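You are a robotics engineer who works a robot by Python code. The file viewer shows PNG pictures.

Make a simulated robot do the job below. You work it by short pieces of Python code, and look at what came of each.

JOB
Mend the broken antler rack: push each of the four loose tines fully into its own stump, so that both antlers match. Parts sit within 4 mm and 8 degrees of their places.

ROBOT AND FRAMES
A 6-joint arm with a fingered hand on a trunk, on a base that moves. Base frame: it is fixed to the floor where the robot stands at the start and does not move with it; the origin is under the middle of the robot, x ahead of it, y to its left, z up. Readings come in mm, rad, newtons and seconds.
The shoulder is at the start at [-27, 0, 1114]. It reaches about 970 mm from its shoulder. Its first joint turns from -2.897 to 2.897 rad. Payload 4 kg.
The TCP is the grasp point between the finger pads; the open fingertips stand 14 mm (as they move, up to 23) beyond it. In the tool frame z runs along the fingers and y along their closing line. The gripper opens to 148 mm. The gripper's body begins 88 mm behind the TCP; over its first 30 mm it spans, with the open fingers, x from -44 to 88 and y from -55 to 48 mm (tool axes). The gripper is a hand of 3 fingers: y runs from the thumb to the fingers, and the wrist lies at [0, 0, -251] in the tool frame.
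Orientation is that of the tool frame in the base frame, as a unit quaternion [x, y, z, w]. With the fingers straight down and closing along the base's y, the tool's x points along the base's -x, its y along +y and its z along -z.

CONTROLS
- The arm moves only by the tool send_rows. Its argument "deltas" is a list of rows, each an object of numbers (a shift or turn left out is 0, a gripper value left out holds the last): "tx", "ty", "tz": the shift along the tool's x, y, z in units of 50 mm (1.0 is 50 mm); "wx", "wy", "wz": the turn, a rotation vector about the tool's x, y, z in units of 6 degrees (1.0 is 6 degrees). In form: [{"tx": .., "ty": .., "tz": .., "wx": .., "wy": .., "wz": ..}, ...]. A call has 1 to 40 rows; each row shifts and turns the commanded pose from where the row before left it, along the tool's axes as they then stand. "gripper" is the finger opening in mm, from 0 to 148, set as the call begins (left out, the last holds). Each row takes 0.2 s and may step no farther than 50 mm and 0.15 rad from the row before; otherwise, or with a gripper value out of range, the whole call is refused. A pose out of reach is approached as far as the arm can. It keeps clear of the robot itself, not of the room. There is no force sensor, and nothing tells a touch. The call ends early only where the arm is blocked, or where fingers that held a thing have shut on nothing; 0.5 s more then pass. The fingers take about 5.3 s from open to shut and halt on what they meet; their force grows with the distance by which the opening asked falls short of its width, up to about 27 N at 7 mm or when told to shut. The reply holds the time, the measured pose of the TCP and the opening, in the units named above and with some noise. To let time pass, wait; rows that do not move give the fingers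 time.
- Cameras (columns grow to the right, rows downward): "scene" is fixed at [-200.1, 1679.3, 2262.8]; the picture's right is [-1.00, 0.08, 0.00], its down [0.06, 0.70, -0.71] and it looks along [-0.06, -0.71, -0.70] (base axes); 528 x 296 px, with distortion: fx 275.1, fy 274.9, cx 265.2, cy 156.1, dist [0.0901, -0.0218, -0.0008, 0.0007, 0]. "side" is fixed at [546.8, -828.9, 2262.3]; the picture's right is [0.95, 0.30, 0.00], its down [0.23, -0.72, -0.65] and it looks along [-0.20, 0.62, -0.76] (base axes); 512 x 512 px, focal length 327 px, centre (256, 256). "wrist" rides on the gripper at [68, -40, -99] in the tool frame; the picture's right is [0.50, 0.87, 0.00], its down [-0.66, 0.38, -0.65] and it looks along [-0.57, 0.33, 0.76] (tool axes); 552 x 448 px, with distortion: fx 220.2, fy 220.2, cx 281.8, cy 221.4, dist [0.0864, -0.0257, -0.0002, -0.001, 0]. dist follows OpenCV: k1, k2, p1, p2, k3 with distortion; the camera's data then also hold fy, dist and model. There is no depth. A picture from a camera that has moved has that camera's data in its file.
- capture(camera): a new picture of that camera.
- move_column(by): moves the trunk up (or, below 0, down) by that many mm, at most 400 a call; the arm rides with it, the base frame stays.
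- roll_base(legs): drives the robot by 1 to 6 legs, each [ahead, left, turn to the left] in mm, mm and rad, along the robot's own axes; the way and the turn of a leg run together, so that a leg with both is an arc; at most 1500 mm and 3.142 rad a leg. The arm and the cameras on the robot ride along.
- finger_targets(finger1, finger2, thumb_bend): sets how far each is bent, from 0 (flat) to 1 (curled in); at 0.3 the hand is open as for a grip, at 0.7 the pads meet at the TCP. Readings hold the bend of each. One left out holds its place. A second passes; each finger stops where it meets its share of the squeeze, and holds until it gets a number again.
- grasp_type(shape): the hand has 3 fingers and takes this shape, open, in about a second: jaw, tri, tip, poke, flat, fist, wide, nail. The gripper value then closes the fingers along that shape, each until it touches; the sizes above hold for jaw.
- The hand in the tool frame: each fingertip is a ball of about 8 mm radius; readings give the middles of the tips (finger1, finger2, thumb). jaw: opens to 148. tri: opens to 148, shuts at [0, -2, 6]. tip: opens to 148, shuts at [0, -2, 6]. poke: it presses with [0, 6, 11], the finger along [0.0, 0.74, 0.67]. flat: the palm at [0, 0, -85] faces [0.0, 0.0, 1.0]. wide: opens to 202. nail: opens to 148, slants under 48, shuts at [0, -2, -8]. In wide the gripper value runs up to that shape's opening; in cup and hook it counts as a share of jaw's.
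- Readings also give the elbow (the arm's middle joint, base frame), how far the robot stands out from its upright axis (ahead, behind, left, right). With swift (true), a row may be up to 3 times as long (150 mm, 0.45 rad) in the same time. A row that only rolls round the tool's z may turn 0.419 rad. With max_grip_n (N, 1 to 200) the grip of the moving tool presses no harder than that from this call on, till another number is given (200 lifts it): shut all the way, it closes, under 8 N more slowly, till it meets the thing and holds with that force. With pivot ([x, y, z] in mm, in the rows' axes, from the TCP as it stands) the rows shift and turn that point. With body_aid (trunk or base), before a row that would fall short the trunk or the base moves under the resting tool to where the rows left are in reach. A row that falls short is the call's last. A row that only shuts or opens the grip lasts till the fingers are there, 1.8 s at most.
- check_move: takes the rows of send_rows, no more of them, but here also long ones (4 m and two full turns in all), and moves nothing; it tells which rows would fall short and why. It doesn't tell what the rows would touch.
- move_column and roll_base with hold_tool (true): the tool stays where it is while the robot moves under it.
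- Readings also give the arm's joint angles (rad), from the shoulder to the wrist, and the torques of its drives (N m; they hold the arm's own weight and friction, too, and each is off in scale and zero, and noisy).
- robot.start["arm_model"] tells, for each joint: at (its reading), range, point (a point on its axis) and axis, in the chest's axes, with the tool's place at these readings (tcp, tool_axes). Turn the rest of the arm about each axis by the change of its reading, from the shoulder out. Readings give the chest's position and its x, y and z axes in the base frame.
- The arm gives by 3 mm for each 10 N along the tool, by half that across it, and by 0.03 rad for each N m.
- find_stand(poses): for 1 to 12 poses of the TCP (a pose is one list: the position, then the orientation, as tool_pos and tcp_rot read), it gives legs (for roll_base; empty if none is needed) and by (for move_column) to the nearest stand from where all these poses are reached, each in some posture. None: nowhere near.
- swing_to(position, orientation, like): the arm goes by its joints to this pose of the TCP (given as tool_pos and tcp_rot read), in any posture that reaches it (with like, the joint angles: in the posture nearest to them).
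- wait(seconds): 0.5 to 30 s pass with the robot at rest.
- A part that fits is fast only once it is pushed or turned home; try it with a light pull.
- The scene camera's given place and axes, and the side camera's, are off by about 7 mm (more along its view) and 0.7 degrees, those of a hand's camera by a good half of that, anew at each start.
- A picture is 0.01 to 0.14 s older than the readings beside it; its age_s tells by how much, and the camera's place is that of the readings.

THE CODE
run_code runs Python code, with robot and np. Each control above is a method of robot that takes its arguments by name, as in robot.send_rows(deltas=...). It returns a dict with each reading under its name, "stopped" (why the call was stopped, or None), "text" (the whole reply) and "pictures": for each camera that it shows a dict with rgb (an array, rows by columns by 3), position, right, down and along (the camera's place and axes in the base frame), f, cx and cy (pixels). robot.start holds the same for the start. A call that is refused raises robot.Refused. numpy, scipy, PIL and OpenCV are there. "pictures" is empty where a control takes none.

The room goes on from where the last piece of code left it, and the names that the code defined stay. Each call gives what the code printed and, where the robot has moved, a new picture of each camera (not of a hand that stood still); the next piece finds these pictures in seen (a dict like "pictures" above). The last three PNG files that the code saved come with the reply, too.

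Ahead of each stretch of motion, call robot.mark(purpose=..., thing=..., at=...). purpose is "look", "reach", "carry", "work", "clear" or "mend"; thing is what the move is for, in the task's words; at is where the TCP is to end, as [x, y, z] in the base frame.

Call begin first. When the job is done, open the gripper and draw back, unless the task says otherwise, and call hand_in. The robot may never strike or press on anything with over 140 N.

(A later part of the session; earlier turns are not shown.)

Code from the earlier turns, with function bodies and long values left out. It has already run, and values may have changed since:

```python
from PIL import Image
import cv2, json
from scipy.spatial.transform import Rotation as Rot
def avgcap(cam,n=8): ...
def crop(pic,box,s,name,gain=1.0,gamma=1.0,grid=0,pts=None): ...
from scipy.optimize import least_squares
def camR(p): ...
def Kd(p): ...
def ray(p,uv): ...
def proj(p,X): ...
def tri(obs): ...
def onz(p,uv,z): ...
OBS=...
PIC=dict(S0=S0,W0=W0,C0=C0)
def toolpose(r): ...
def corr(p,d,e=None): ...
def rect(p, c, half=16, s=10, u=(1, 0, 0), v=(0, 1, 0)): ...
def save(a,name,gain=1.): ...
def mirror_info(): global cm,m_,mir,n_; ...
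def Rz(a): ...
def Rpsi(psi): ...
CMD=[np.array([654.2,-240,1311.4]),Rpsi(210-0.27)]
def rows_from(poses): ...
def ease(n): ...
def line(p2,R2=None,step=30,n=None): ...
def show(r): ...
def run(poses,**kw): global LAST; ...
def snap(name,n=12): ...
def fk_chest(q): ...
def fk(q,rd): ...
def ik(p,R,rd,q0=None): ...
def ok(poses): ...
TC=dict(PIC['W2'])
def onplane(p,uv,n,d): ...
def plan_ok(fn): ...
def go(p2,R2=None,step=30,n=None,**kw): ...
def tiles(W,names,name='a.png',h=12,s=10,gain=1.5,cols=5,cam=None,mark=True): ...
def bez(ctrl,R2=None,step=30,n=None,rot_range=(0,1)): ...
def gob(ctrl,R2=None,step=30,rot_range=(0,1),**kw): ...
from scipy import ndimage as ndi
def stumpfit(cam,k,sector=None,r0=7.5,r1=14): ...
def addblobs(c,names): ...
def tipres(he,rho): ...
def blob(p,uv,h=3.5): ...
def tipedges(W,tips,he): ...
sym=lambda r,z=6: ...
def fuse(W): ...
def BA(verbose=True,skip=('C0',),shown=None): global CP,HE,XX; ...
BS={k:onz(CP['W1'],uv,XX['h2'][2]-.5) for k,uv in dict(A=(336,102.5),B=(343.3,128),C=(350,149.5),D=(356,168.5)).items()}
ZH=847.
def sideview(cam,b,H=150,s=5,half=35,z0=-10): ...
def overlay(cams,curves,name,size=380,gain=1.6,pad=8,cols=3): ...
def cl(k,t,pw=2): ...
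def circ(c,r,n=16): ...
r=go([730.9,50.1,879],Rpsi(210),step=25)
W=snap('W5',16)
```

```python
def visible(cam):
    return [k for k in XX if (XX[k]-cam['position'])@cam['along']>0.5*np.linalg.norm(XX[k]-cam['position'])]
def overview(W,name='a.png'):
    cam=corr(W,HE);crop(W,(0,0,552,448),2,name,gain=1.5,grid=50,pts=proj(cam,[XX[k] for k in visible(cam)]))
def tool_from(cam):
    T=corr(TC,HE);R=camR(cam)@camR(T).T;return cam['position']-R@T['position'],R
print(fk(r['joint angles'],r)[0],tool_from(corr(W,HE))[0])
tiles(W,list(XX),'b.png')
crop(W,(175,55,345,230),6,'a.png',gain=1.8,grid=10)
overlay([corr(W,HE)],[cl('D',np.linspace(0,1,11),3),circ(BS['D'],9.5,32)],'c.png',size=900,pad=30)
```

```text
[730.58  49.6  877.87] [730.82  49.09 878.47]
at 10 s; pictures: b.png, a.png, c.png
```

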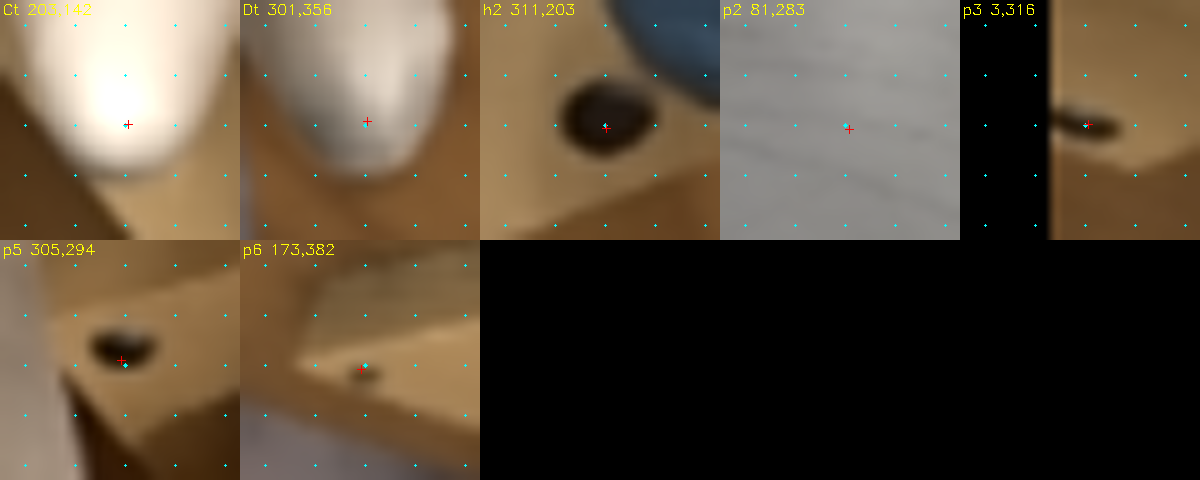

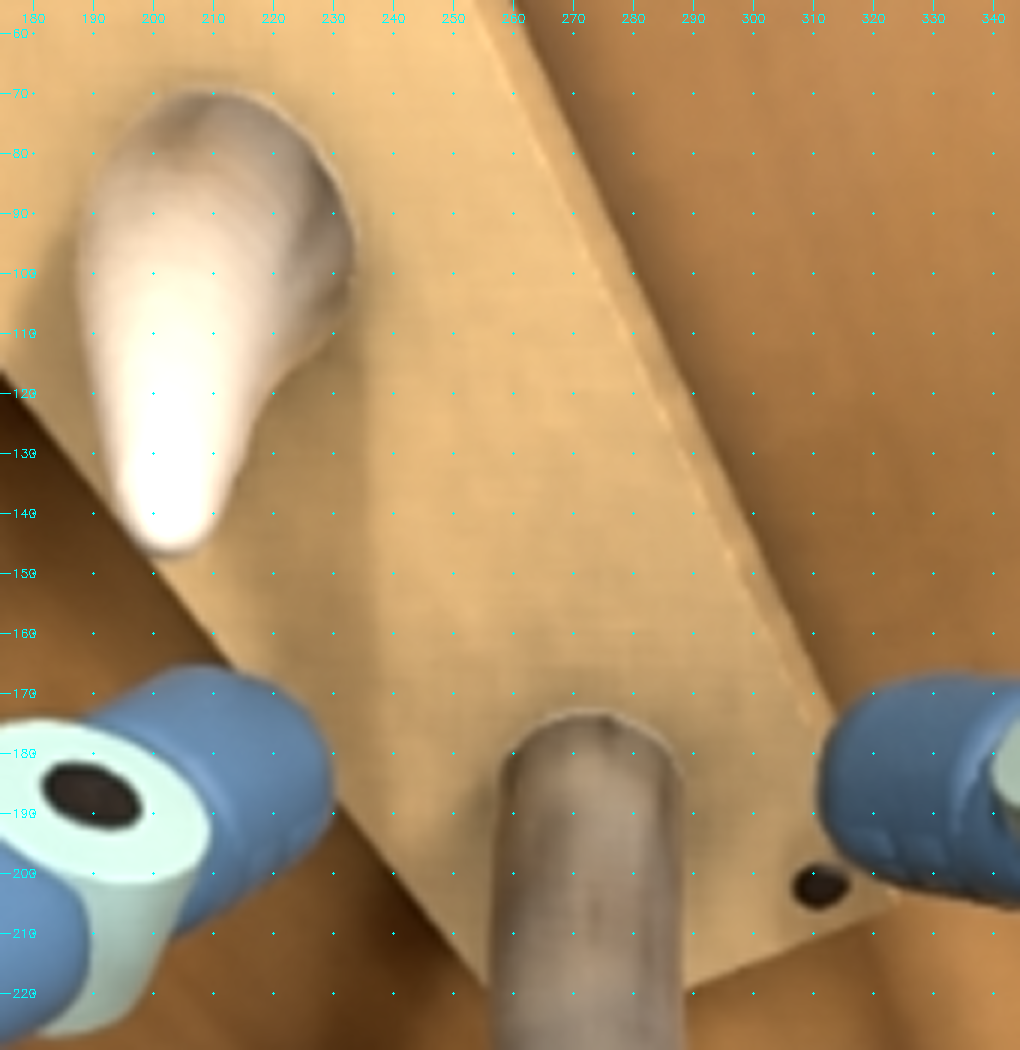

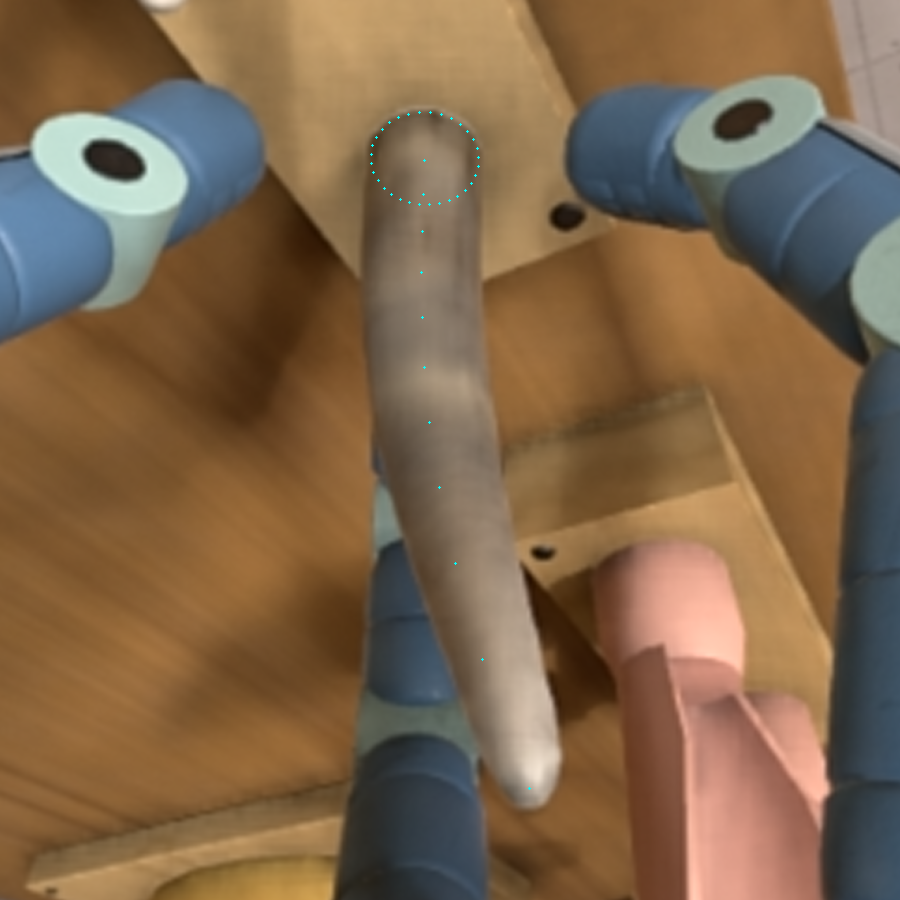

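```python
OBS['W5']=dict(h2=blob(W,(311.3,202.2),6),p5=blob(W,(304.8,292.3),4.8),p6=(173,383),p3=(2.6,315.8),Ct=(202.8,141.8),Dt=(301.2,355))
def hold(n=1,**kw): return run([(CMD[0].copy(),CMD[1].copy())]*n,**kw)
r=hold(1,gripper=0,max_grip_n=20)
W=snap('W6',12);fuse(W)
overlay([corr(W,HE)],[cl('D',np.linspace(0,1,11),3),circ(BS['D'],9.5,32)],'c.png',size=900,pad=30)
print(r['text'])
```

```text
stopped None t 12.5 pos [731.4  47.8 878.7] err [ 0.5 -2.3 -0.3] roterr [ 0.11  0.   -0.23] open 14.5
 tips [[12.9, 8.3, 4.6], [-13.8, 8.3, 4.7], [0.2, -11.2, 5.1]] bend [0.67, 0.66, 0.67]
 q [-0.147, 0.302, 0.0, 2.32, -0.059, 0.379, -1.372] tau [-0.62, -14.3, -0.29, -3.39, -0.01, -0.18, 0.0] chest [346.4, 0.0, 1118.1]
time_s: 12.5
tool_pos: [731.4, 47.8, 878.7]
tcp_rot: [0.002, 1.0, 0.001, 0.0]
opening: 14.5
shape: jaw
bend: [0.67, 0.66, 0.67]
fingertips: [[12.9, 8.3, 4.6], [-13.8, 8.3, 4.7], [0.2, -11.2, 5.1]]
joint angles: [-0.147, 0.302, 0.0, 2.32, -0.059, 0.379, -1.372]
joint torques: [-0.62, -14.3, -0.29, -3.39, -0.01, -0.18, 0.0]
elbow: [569.2, 20.4, 1438.1]
joints allow a turn about the tool's z of: [4.363, -1.571]
trunk travel left (down, up): [-265.0, 52.0]
robot x, y, heading: [404.8, 1.5, -0.005]
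stands out: [383.0, 285.0, 360.0, 260.0]
chest position: [346.4, 0.0, 1118.1]
chest axes: [[0.9898, -0.0054, -0.1422], [0.0054, 1.0, 0.0], [0.1422, -0.0008, 0.9898]]
at 12 s; pictures: scene, wrist, side, c.png
```

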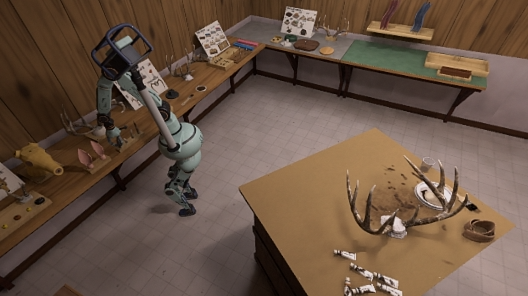

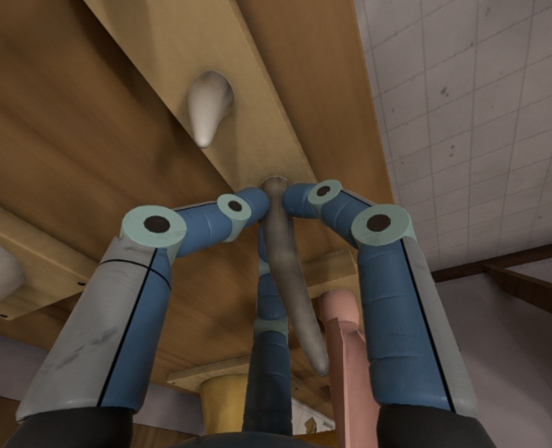

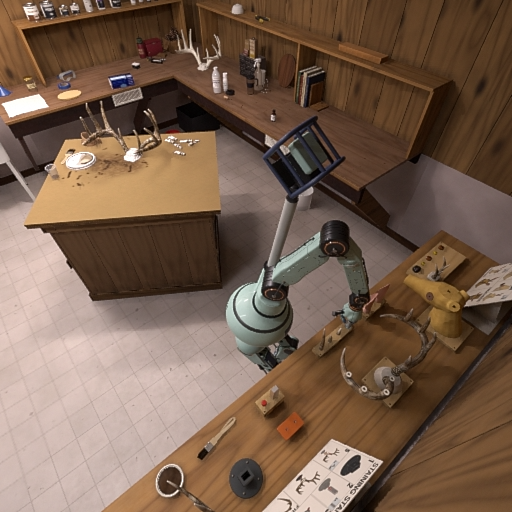

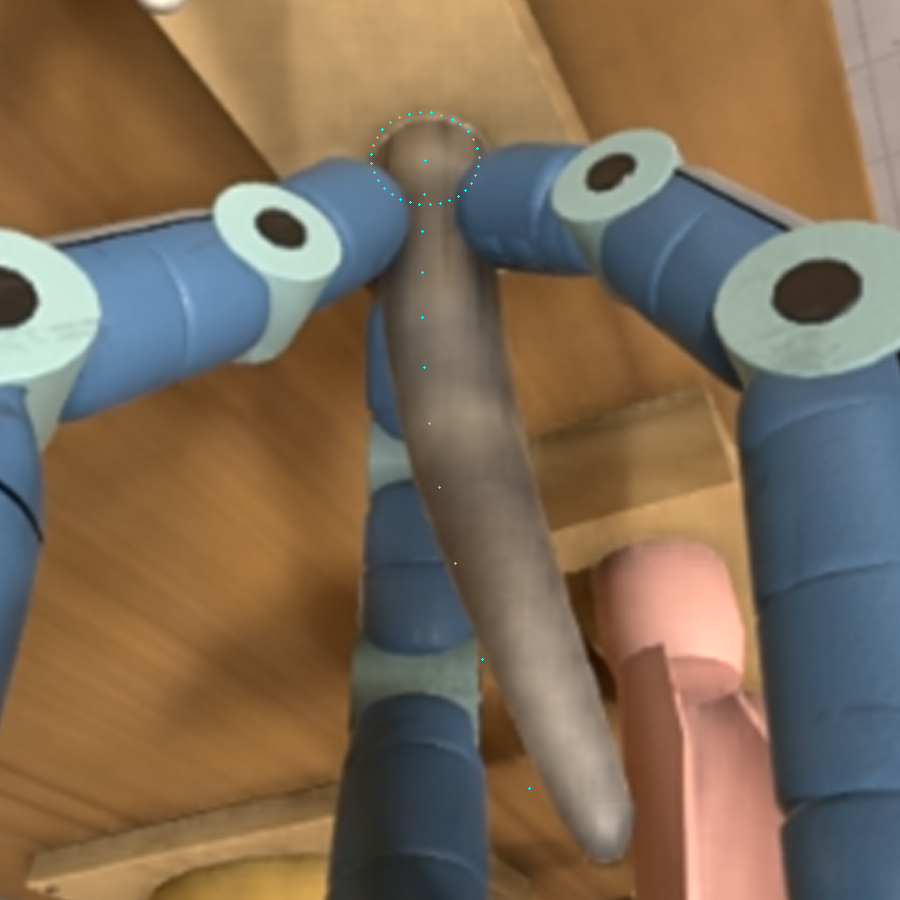

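```python
robot.mark(purpose="carry",thing="loose tine (second longest)",at=[804,-303,1100])
p0=CMD[0].copy()
r=run(plan_ok(lambda i:[(p0+[0,0,z],CMD[1]) for z in (4,10,18,26,36,48)]))
W=snap('W7',12);fuse(W)
overview(W)
crop(W,(225,125,325,225),10,'b.png',gain=1.8,grid=10)
tiles(W,list(XX),'c.png')
```

```text
stopped None t 14.1 pos [731.3  50.2 927.6] err [0.4 0.1 0.6] roterr [-0.11 -0.23 -0.34] open 14.5
 tips [[12.9, 8.3, 4.6], [-13.8, 8.3, 4.7], [0.2, -11.2, 5.1]] bend [0.67, 0.66, 0.67]
 q [-0.15, 0.176, 0.0, 2.3, -0.044, 0.522, -1.384] tau [-0.55, -12.48, 0.03, -4.56, -0.04, -0.19, -0.04] chest [346.0, 0.0, 1118.1]
at 14 s; pictures: scene, wrist, side, a.png, b.png, c.png
```

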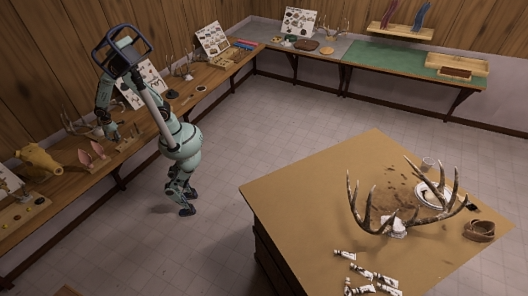

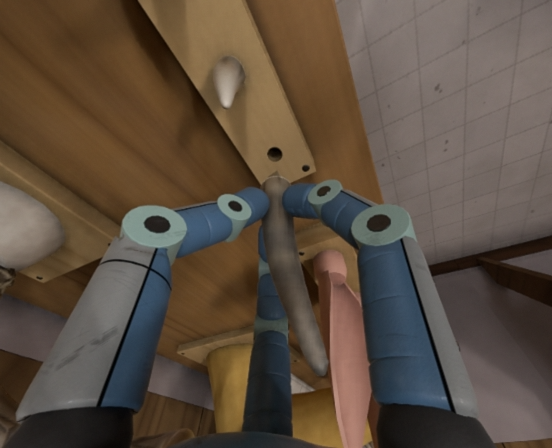

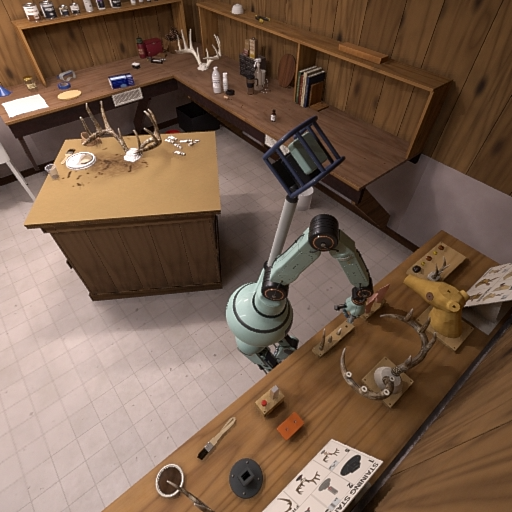

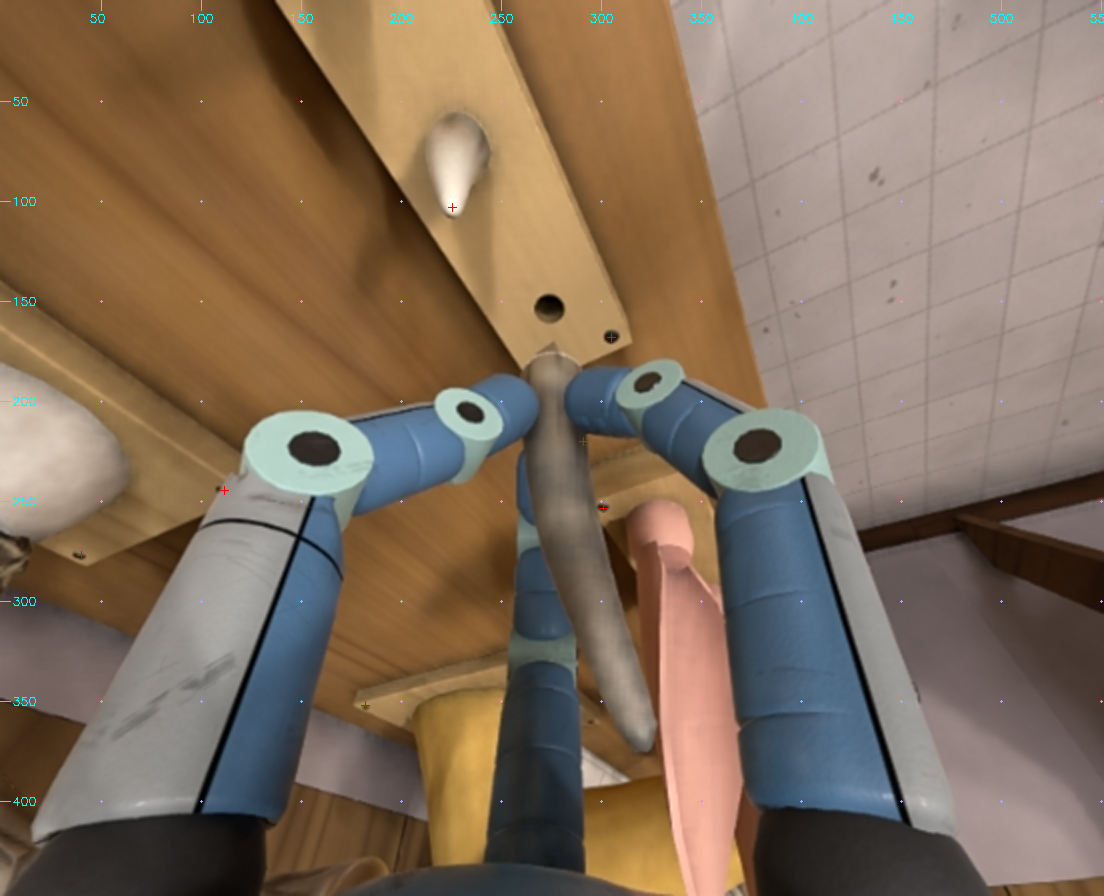

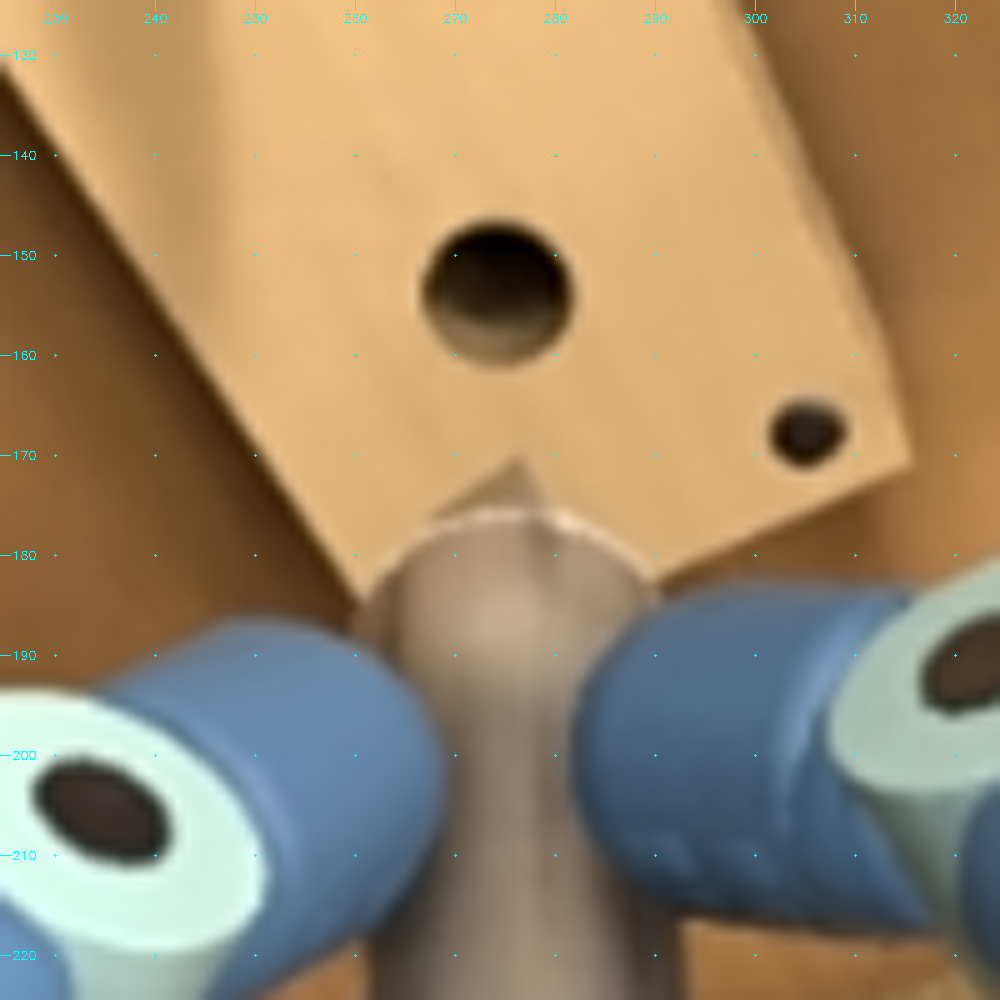

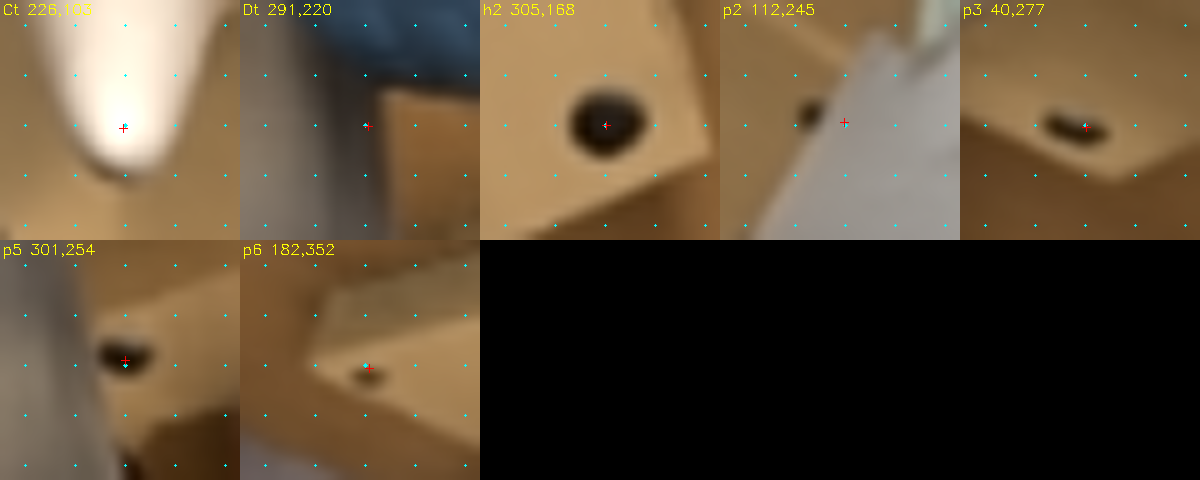

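```python
OBS['W7']=dict(h2=blob(W,(305.2,167.8),5.5),p5=(301,253.2),p6=(182.3,353.1),p3=blob(W,(39.1,277.4),4.2),Ct=(226.2,104.3))
BA(shown=['h1','h2','Dt','Ct','p5','p6','s3'])
print('hole',onz(CP['W7'],(274.3,153.7),847),np.linalg.norm(onz(CP['W7'],(266.7,153.7),847)-onz(CP['W7'],(281.9,153.7),847)))
from scipy.interpolate import PchipInterpolator
KN=np.array([0,.15,.3,.45,.6,.75,.9,1]);TT=np.linspace(0,1,240)
def shape(m,t=TT):
    # m: tip dx,dy,L, bend params 4, radii 8 ; frame: origin at foot centre
    t=np.atleast_1d(t)[:,None]
    xy=t**3*m[:2]+(t**2-t**3)*m[3:5]+(t**3-t**4)*m[5:7]
    return np.c_[xy,t*m[2]],PchipInterpolator(KN,m[7:15])(t[:,0])
def rays(p,uv):
    K,d=Kd(p);n=cv2.undistortPointsIter(np.array(uv,float)[:,None],K,d,None,None,(3,50,1e-9))[:,0]
    v=np.c_[n,np.ones(len(n))]@camR(p).T;return v/np.linalg.norm(v,axis=1)[:,None]
def lab(p):
    if 'lab' not in p: p['lab']=cv2.cvtColor(np.asarray(p['rgb']).astype(np.float32)/255,cv2.COLOR_RGB2Lab)
    return p['lab']
def sil(cam,m,R,b,nt=36):
    # predicted outline points with outward normals; kind 0 body, 1 rim
    o=R.T@(cam['position']-b);t=np.linspace(.04,1,nt);c,r=shape(m,t);C,Rr=shape(m);out=[]
    dc=np.gradient(c,axis=0);dr=np.gradient(r)
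    for i in range(nt):
        v=c[i]-o;D=np.linalg.norm(v);v/=D;ds=np.linalg.norm(dc[i]);T=dc[i]/ds
        A=np.array([v,T]);n0=np.linalg.lstsq(A,np.array([-r[i]/D,-dr[i]/ds]),rcond=None)[0]
        if n0@n0>=.9: continue
        w=np.cross(v,T);w/=np.linalg.norm(w)
        for sg in (1,-1):
            n=n0+sg*np.sqrt(1-n0@n0)*w;out.append((c[i]+r[i]*n,n,0))
    u=T-(T@v)*v;u/=np.linalg.norm(u);w=np.cross(v,u)
    for a in np.radians([-50,-25,0,25,50]): n=np.cos(a)*u+np.sin(a)*w;out.append((c[-1]+r[-1]*n,n,0))
    a0=np.arctan2(o[1],o[0])
    for a in a0+np.radians(np.arange(-75,76,10)): n=np.array([np.cos(a),np.sin(a),0]);out.append((m[7]*n,n,1))
    X=np.array([x[0] for x in out]);N=np.array([x[1] for x in out]);K=np.array([x[2] for x in out])
    uv=proj(cam,X@R.T+b);n=proj(cam,(X+.1*N)@R.T+b)-uv;n/=np.linalg.norm(n,axis=1)[:,None]
    return uv,n,K
def edges(cam,m,R,b,w=3.,keep=None):
    uv,n,K=sil(cam,m,R,b);L=np.asarray(cam['rgb']).astype(np.float32);ss=np.arange(-w-2,w+2,.1);out=[];kk=[]
    for p,d,k in zip(uv,n,K):
        if keep is not None and not keep(p,k): continue
        q=p+ss[:,None]*d
        if q.min()<1 or q[:,1].max()>L.shape[0]-2: continue
        v=np.array([ndi.map_coordinates(L[...,c],[q[:,1],q[:,0]],order=1) for c in range(3)]).T
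        ins=v[max(0,int(10*w)-5)]
        if ins[2]>ins[0]: continue
        f=np.c_[v.mean(1),2*(v[:,0]-v[:,2])]
        g=np.linalg.norm(ndi.gaussian_filter1d(f,6,axis=0,order=1,mode='nearest'),axis=1);g[abs(ss)>w]=0
        i=g.argmax()
        if g[i]<.5 or abs(ss[i])>w-.2: continue
        out.append(q[i]);kk.append(k)
    out=np.array(out);return out,rays(cam,out),np.array(kk)
def silres(cam,E,m,R,b):
    uv,V,K=E;o=R.T@(cam['position']-b);V=V@R;c,r=shape(m);d=c-o
    al=V@d.T;e=np.sqrt(np.maximum((d*d).sum(1)[None]-al**2,1e-6))-r;i=e.argmin(1);ar=np.arange(len(V))
    res=e[ar,i]*cam['f']/al[ar,i]
    P=o+V*(-o[2]/V[:,2])[:,None];rr=(np.hypot(P[:,0],P[:,1])-m[7])*cam['f']/np.linalg.norm(o)
    return np.where(K==1,rr,res)
def drawfit(items,name,size=500,gain=1.7,cols=2):
    out=[]
    for cam,E,m,R,b in items:
        uv=sil(cam,m,R,b)[0];c=(uv.min(0)+uv.max(0))/2;h=(uv.max(0)-uv.min(0)).max()/2+8;s=size/2/h
        M=np.array([[s,0,size/2-s*c[0]],[0,s,size/2-s*c[1]]])
        a=np.clip(cv2.warpAffine(np.asarray(cam['rgb']).astype(np.float32),M,(size,size),flags=cv2.INTER_CUBIC)*gain,0,255).astype(np.uint8).copy()
        for P,col in ((uv,(0,255,255)),(E[0],(255,0,0))):
            for p in (P-c)*s+size/2: cv2.circle(a,(int(round(p[0])),int(round(p[1]))),1,col,-1)
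        out.append(a)
    cols=min(cols,len(out))
    while len(out)%cols: out.append(out[0]*0)
    Image.fromarray(np.vstack([np.hstack(out[i:i+cols]) for i in range(0,len(out),cols)])).save(name)
I3=np.eye(3)
def fitshape(k,views,rad0,ZH,name='a.png',m0=None):
    b=np.r_[BS[k][:2],ZH];m=np.r_[XX[k+'t']-b,0,0,0,0,rad0] if m0 is None else m0;x=np.r_[m,b[:2]]
    for w in (2.5,1.8,1.5):
        Es=[edges(CP[c],x[:15],I3,np.r_[x[15:],ZH],w*(1.6 if np.linalg.norm(CP[c]['position']-b)<200 else 1)) for c in views]
        f=lambda x:np.concatenate([silres(CP[c],E,x[:15],I3,np.r_[x[15:],ZH])/.35 for c,E in zip(views,Es)]+[x[3:7]/10,(x[7:15]-rad0)/2])
        s=least_squares(f,x,loss='cauchy');x=s.x
    print('shape',x,'med',np.median(abs(s.fun))*.35,'lean az',np.degrees(np.arctan2(x[1],x[0])),np.hypot(x[0],x[1]))
    drawfit([(CP[c],E,x[:15],I3,np.r_[x[15:],ZH]) for c,E in zip(views,Es)],name)
    return x[:15],np.r_[x[15:],ZH]
mD,bD=fitshape('D',['W1','W3','W4','W5'],np.array([10,9.5,8.8,8,7,5.7,4,2]),847)
```

```text
cost 37.96552250539564 HE [ 4.67 -2.84  4.89] [0.04 0.4  0.06] sd [0.27 0.27 0.5 ] [0.08 0.08 0.12]
S0 [ 4.03 -3.46 -2.18] [-0.1   0.11 -0.06] {}
W0 [-0.3  -0.24 -0.04] [0.05 0.03 0.05] {}
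W1 [-0.01  0.25 -0.04] [ 0.02 -0.    0.01] {}
W2 [0.2  0.01 0.15] [ 0.   -0.05 -0.01] {}
W3 [-0.1  -0.15 -0.02] [-0.04 -0.04  0.05] {}
W4 [-0.17 -0.08 -0.12] [-0.02  0.02 -0.04] {}
W5 [0.14 0.16 0.03] [-0.01 -0.01 -0.05] {}
W7 [ 0.02 -0.12  0.01] [0.03 0.07 0.  ] {}
Ct [702.7    5.85 890.04]; Dt [710.39  48.54 951.9 ]; h1 [ 637.21 -129.8   845.1 ]; h2 [728.98  78.42 846.69]; p5 [818.6  132.14 852.78]; p6 [1225.09   96.74  835.96]; s3 [ 804.95 -303.11 1028.01]
hole [730.89  49.2  847.  ] 12.4601496191797
shape [-20.53  -0.47 103.58   4.76  -0.59 -16.7    2.92   9.96   9.45   8.86   7.93   7.01   5.45   3.79   2.24 731.28  49.23] med 0.10123303013811488 lean az -178.68445381724447 20.537155247381925
at 14 s; pictures: a.png
```

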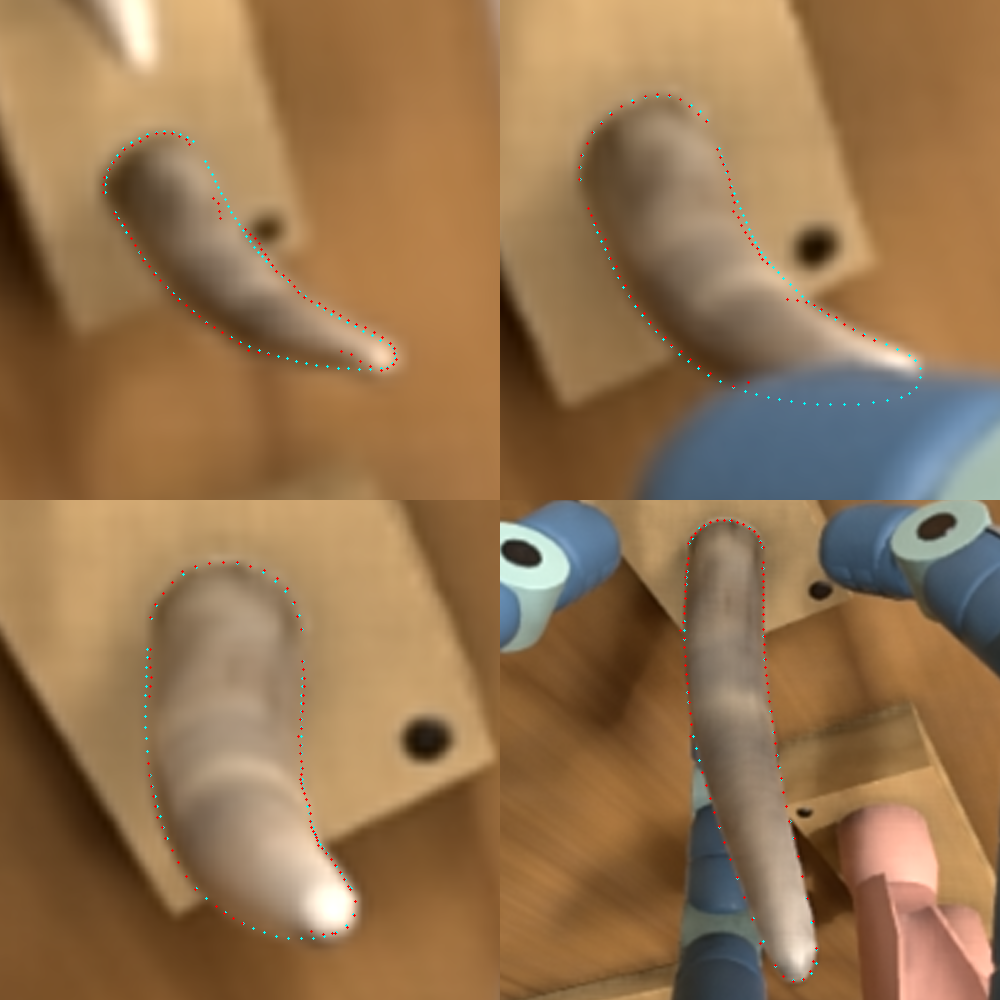

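```python
def toolcam(W):
    T=corr(TC,HE);T['rgb']=W['rgb'];T.pop('lab',None);return T
def track(W,m,R0,b0,tipuv=None,name='b.png',keep=None,tips=True,quiet=False,yawsd=8):
    T=toolcam(W);ft=np.array(W['read']['fingertips'])
    C,rr=shape(m);g=R0@C[np.argmin(abs((C@R0.T+b0)[:,2]-5))]+b0
    def pose(x):
        Q=Rot.from_rotvec(np.radians(x[3:6])).as_matrix();return Q@R0,g+Q@(b0-g)+x[:3]
    def fing(x):
        R,b=pose(x);d=(np.linalg.norm((C@R.T+b)[None]-ft[:,None],axis=2)-rr).min(1);return d
    def pri(x):
        d=fing(x);return np.r_[x/np.array([4,4,4,6,6,yawsd]),(d-d.mean())/.7*tips]
    x=np.zeros(6)
    if tipuv is not None:
        x=least_squares(lambda x:np.r_[proj(T,pose(x)[0]@C[-1]+pose(x)[1])[0]-tipuv,pri(x)],x).x
    def kp(p,k):
        if keep is not None and not keep(p,k): return False
        o,v=ray(T,p)
        return all(np.linalg.norm(np.cross(f-o,v))>9.6 for f in ft[[0,2]])
    for w in (5,3,2,2):
        E=edges(T,m,*pose(x),w,kp)
        s=least_squares(lambda x:np.r_[silres(T,E,m,*pose(x))/.3,pri(x)],x,loss='cauchy');x=s.x
    R,b=pose(x)
    if not quiet:
        print('change',x,'sd',np.sqrt(np.diag(np.linalg.inv(s.jac.T@s.jac))),'med %.2f'%(np.median(abs(s.fun))*.3),'fing',fing(x))
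        print(' foot in tool',b,'axis',R[:,2])
    if name: drawfit([(T,E,m,R,b)],name,size=900)
    return R,b
pt,Rt=tool_from(CP['W5']);Rh0,bh0=Rt.T,Rt.T@(bD-pt);print(bh0)
Rh,bh=track(PIC['W6'],mD,Rh0,bh0,(321,368),name='a.png')
Rh,bh=track(PIC['W7'],mD,Rh0,bh0,(321,368),tips=False)
Rh,bh=track(PIC['W7'],mD,Rh0,bh0,(321,368))
def pegdirs(W,R,b,pts,L):
    T=toolcam(W);o=R.T@(T['position']-b);V=rays(T,pts)@R
    P=o+V*((-L-o[2])/V[:,2])[:,None];d=np.diff(P,axis=0)
    return P[:,:2],np.degrees(np.arctan2(d[:,1],d[:,0]))
for L in (14,16,18,20): print(L,pegdirs(PIC['W7'],Rh,bh,[(268,175.8),(276.6,169.8),(279.2,175)],L))
mirror_info()
```

```text
[-0.31  0.05 31.51]
change [-0.53  3.13 -1.18  3.01  0.97 -0.02] sd [0.18 0.11 0.2  0.25 0.2  0.99] med 0.09 fing [5.29 5.16 5.17]
 foot in tool [-0.38  1.79 30.3 ] axis [-0.02  0.05 -1.  ]
change [-0.33  3.17 -1.3   2.7   1.04 -0.37] sd [0.21 0.13 0.22 0.27 0.22 1.06] med 0.11 fing [5.09 5.33 5.2 ]
 foot in tool [-0.16  1.97 30.18] axis [-0.02  0.05 -1.  ]
change [-0.35  3.18 -1.29  2.72  1.06 -0.4 ] sd [0.19 0.12 0.2  0.26 0.22 1.05] med 0.11 fing [5.1  5.3  5.22]
 foot in tool [-0.17  1.97 30.2 ] axis [-0.02  0.05 -1.  ]
14 (array([[ 0.83, -5.27],
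       [-6.11, -2.23],
       [-3.43,  1.29]]), array([156.35,  52.73]))
16 (array([[ 1.93, -4.72],
       [-5.12, -1.64],
       [-2.4 ,  1.93]]), array([156.35,  52.73]))
18 (array([[ 3.02, -4.18],
       [-4.13, -1.05],
       [-1.37,  2.58]]), array([156.35,  52.73]))
20 (array([[ 4.11, -3.64],
       [-3.14, -0.46],
       [-0.34,  3.22]]), array([156.35,  52.73]))
[ 938.56 -155.31  839.25] [0.54 0.84 0.  ] 57.03023496778424 [1.36 2.   0.39]
1 [-3.49  7.43 43.97] 8.213871609417879 115.16245010484455
2 [ -1.98  27.35 140.8 ] 27.424657688491628 94.13114509456628
3 [  3.75  20.64 105.69] 20.982291859948937 79.70304097232757
4 [ 4.6  14.01 72.57] 14.74657104940486 71.80808368835726
at 14 s; pictures: a.png, b.png
```

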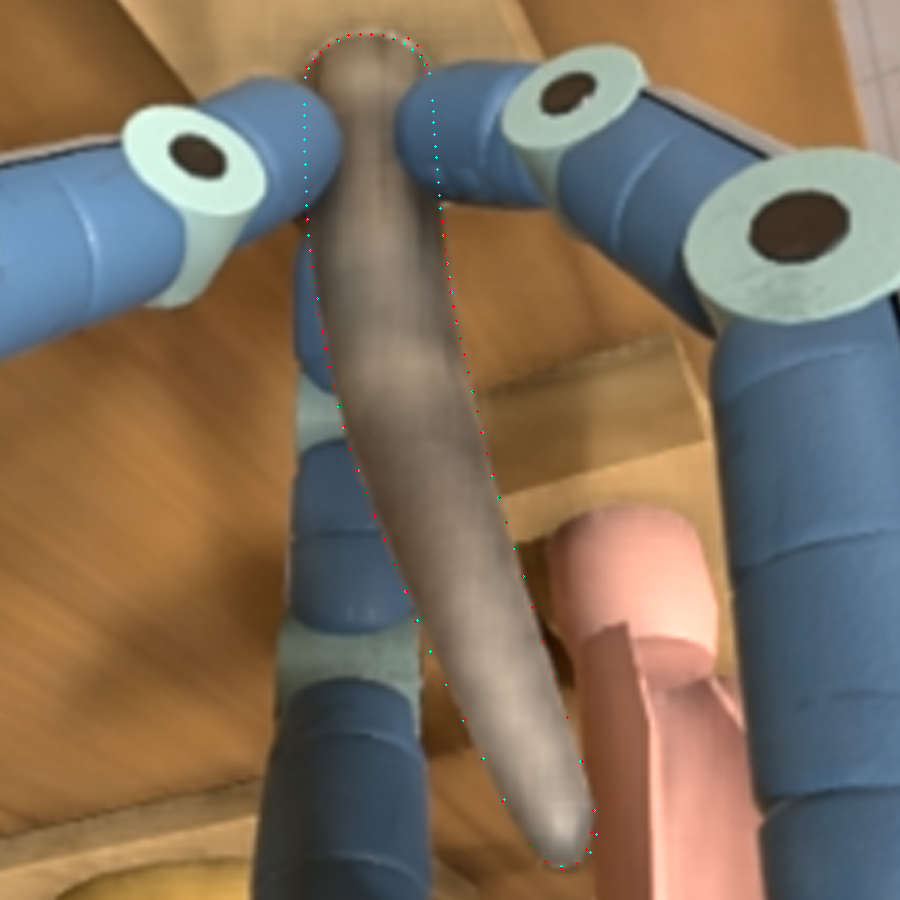

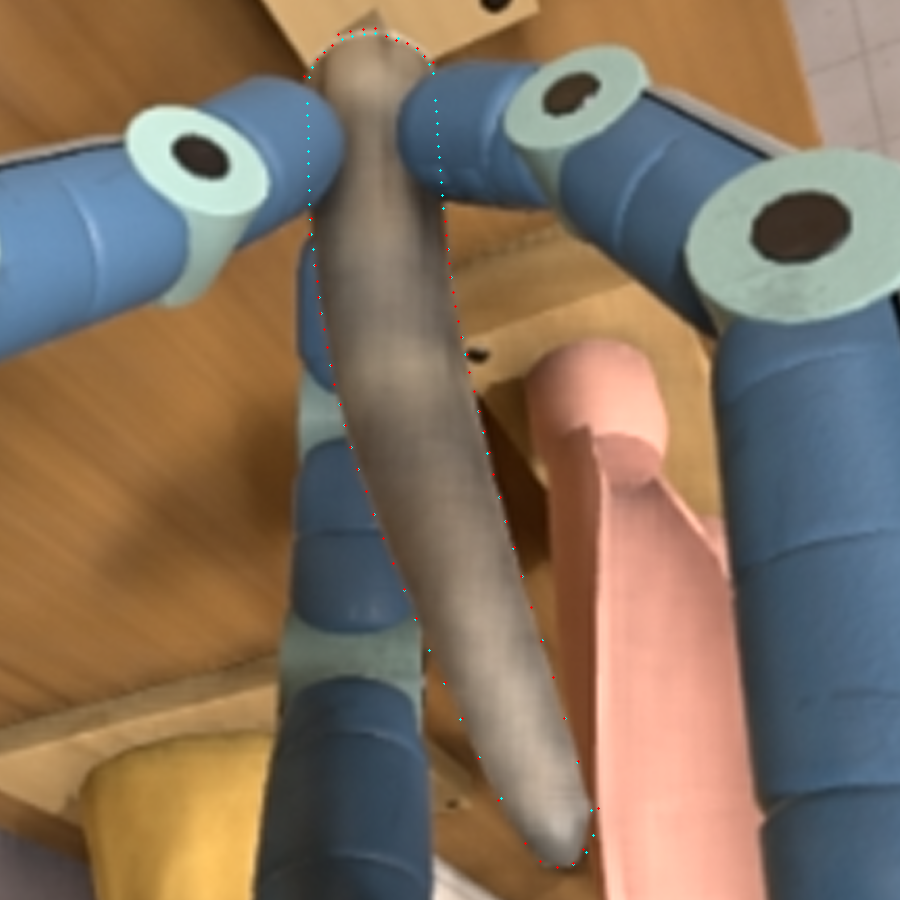

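```python
def place_pose(s,yaw,Rh,bh,h):
    R=Rz(yaw)@Rh.T;return np.array(s)+[0,0,h]-R@bh,R
def camat(p,R):
    T=corr(TC,HE);c=dict(T);c['position']=p+R@T['position'];c['right'],c['down'],c['along']=(R@camR(T)).T;return c
yawD=-101.6
pe,Re=place_pose(XX['s3'],yawD,Rh,bh,48)
path=bez([[731,45,1090],[770,-120,1150],pe],Re,step=30)
print(ok(path),len(path))
for i,(p,R) in enumerate(path):
    print(i,p,np.round(proj(camat(p,R),[XX[k] for k in ('s1','s2','s3','s4')])).astype(int).tolist() if i>6 else '')
```

```text
every row is in reach 18
0 [730.95  49.6  936.66] 
1 [731.35  47.38 955.88] 
2 [732.72  40.72 984.08] 
3 [ 735.08   29.81 1010.84] 
4 [ 738.39   14.67 1035.35] 
5 [ 742.54   -4.29 1056.89] 
6 [ 747.34  -26.37 1075.08] 
7 [ 752.59  -50.79 1089.84] [[204, 267], [132, 289], [52, 262], [23, 211]]
8 [ 758.11  -76.86 1101.32] [[235, 259], [171, 282], [102, 259], [76, 210]]
9 [ 763.79 -104.03 1109.8 ] [[263, 249], [205, 275], [141, 254], [115, 206]]
10 [ 769.51 -131.89 1115.56] [[289, 238], [234, 267], [173, 248], [146, 199]]
11 [ 775.2  -160.16 1118.88] [[314, 223], [260, 257], [200, 240], [170, 189]]
12 [ 780.81 -188.62 1120.  ] [[338, 205], [284, 245], [222, 230], [188, 176]]
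13 [ 786.3  -217.11 1119.13] [[363, 182], [307, 230], [241, 217], [201, 160]]
14 [ 791.64 -245.51 1116.43] [[388, 151], [329, 211], [256, 201], [208, 138]]
15 [ 796.8  -273.74 1112.04] [[415, 110], [350, 186], [268, 181], [208, 109]]
16 [ 800.14 -292.42 1108.23] [[435, 73], [364, 166], [273, 165], [202, 85]]
17 [ 801.77 -301.71 1106.07] [[445, 51], [370, 154], [274, 155], [197, 71]]
at 14 s; pictures: scene, wrist, side
```

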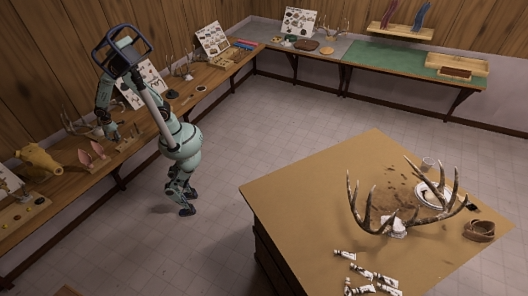

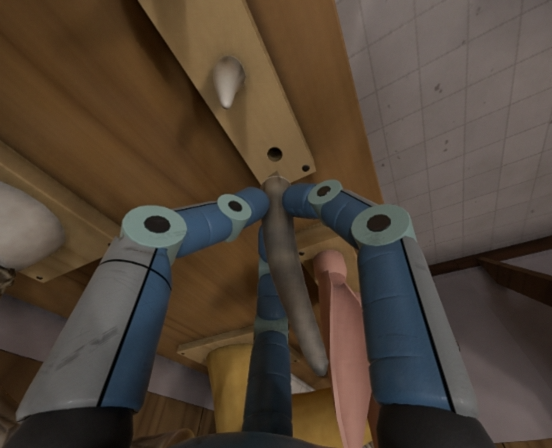

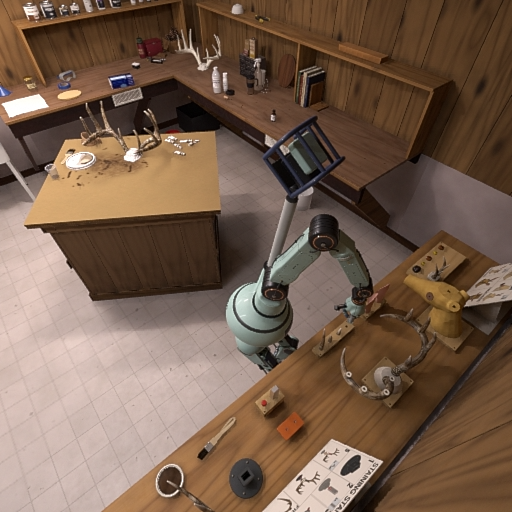

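```python
robot.mark(purpose="carry",thing="loose tine (second longest)",at=pe.tolist())
r=run(path)
XD=XX.pop('Dt')
W=snap('W8',20);fuse(W)
overview(W)
tiles(W,list(XX),'b.png',h=20,s=6,gain=1.2)
save(np.hstack([rect(corr(W,HE),XX[k],s=9) for k in ('s1','s2','s3','s4')]),'c.png',1.2)
Rh,bh=track(W,mD,Rh,bh,name=None)
```

```text
stopped stopped in row 11: the held thing left the tool; the commanded pose is now the measured one t 16.6 pos [ 766.8 -116.7 1113. ] err [-34.97 185.01   6.93] roterr [-0.36  1.08 41.87] open 0.1
 tips [[6.9, 4.9, 6.7], [-6.8, 4.7, 6.3], [0.4, -6.5, 7.5]] bend [0.69, 0.69, 0.7]
 q [0.319, -0.044, 0.0, 1.941, 0.058, 1.075, -0.864] tau [0.28, -11.39, -0.02, -6.5, -0.12, -0.31, -0.03] chest [346.2, 0.2, 1118.1]
time_s: 16.6
tool_pos: [766.8, -116.7, 1113.0]
tcp_rot: [0.503, 0.864, 0.007, 0.016]
opening: 0.1
shape: jaw
bend: [0.69, 0.69, 0.7]
fingertips: [[6.9, 4.9, 6.7], [-6.8, 4.7, 6.3], [0.4, -6.5, 7.5]]
joint angles: [0.319, -0.044, 0.0, 1.941, 0.058, 1.075, -0.864]
joint torques: [0.28, -11.39, -0.02, -6.5, -0.12, -0.31, -0.03]
elbow: [451.4, -9.1, 1482.7]
joints allow a turn about the tool's z of: [3.84, -2.094]
trunk travel left (down, up): [-265.0, 52.0]
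robot x, y, heading: [404.8, 1.5, -0.005]
stands out: [411.0, 285.0, 360.0, 260.0]
chest position: [346.2, 0.2, 1118.1]
chest axes: [[0.9898, -0.0054, -0.1421], [0.0054, 1.0, -0.0002], [0.1421, -0.0006, 0.9898]]
stopped in row 11: the held thing left the tool; the commanded pose is now the measured one
change [ 1.54 -2.25  9.55  3.76  8.81 -2.31] sd [0.61 0.41 0.   1.9  2.56 6.23] med 0.16 fing [-1.51 -1.14 -0.66]
 foot in tool [ 5.12 -1.99 39.3 ] axis [-0.17  0.12 -0.98]
at 17 s; pictures: scene, wrist, side, a.png, b.png, c.png
```

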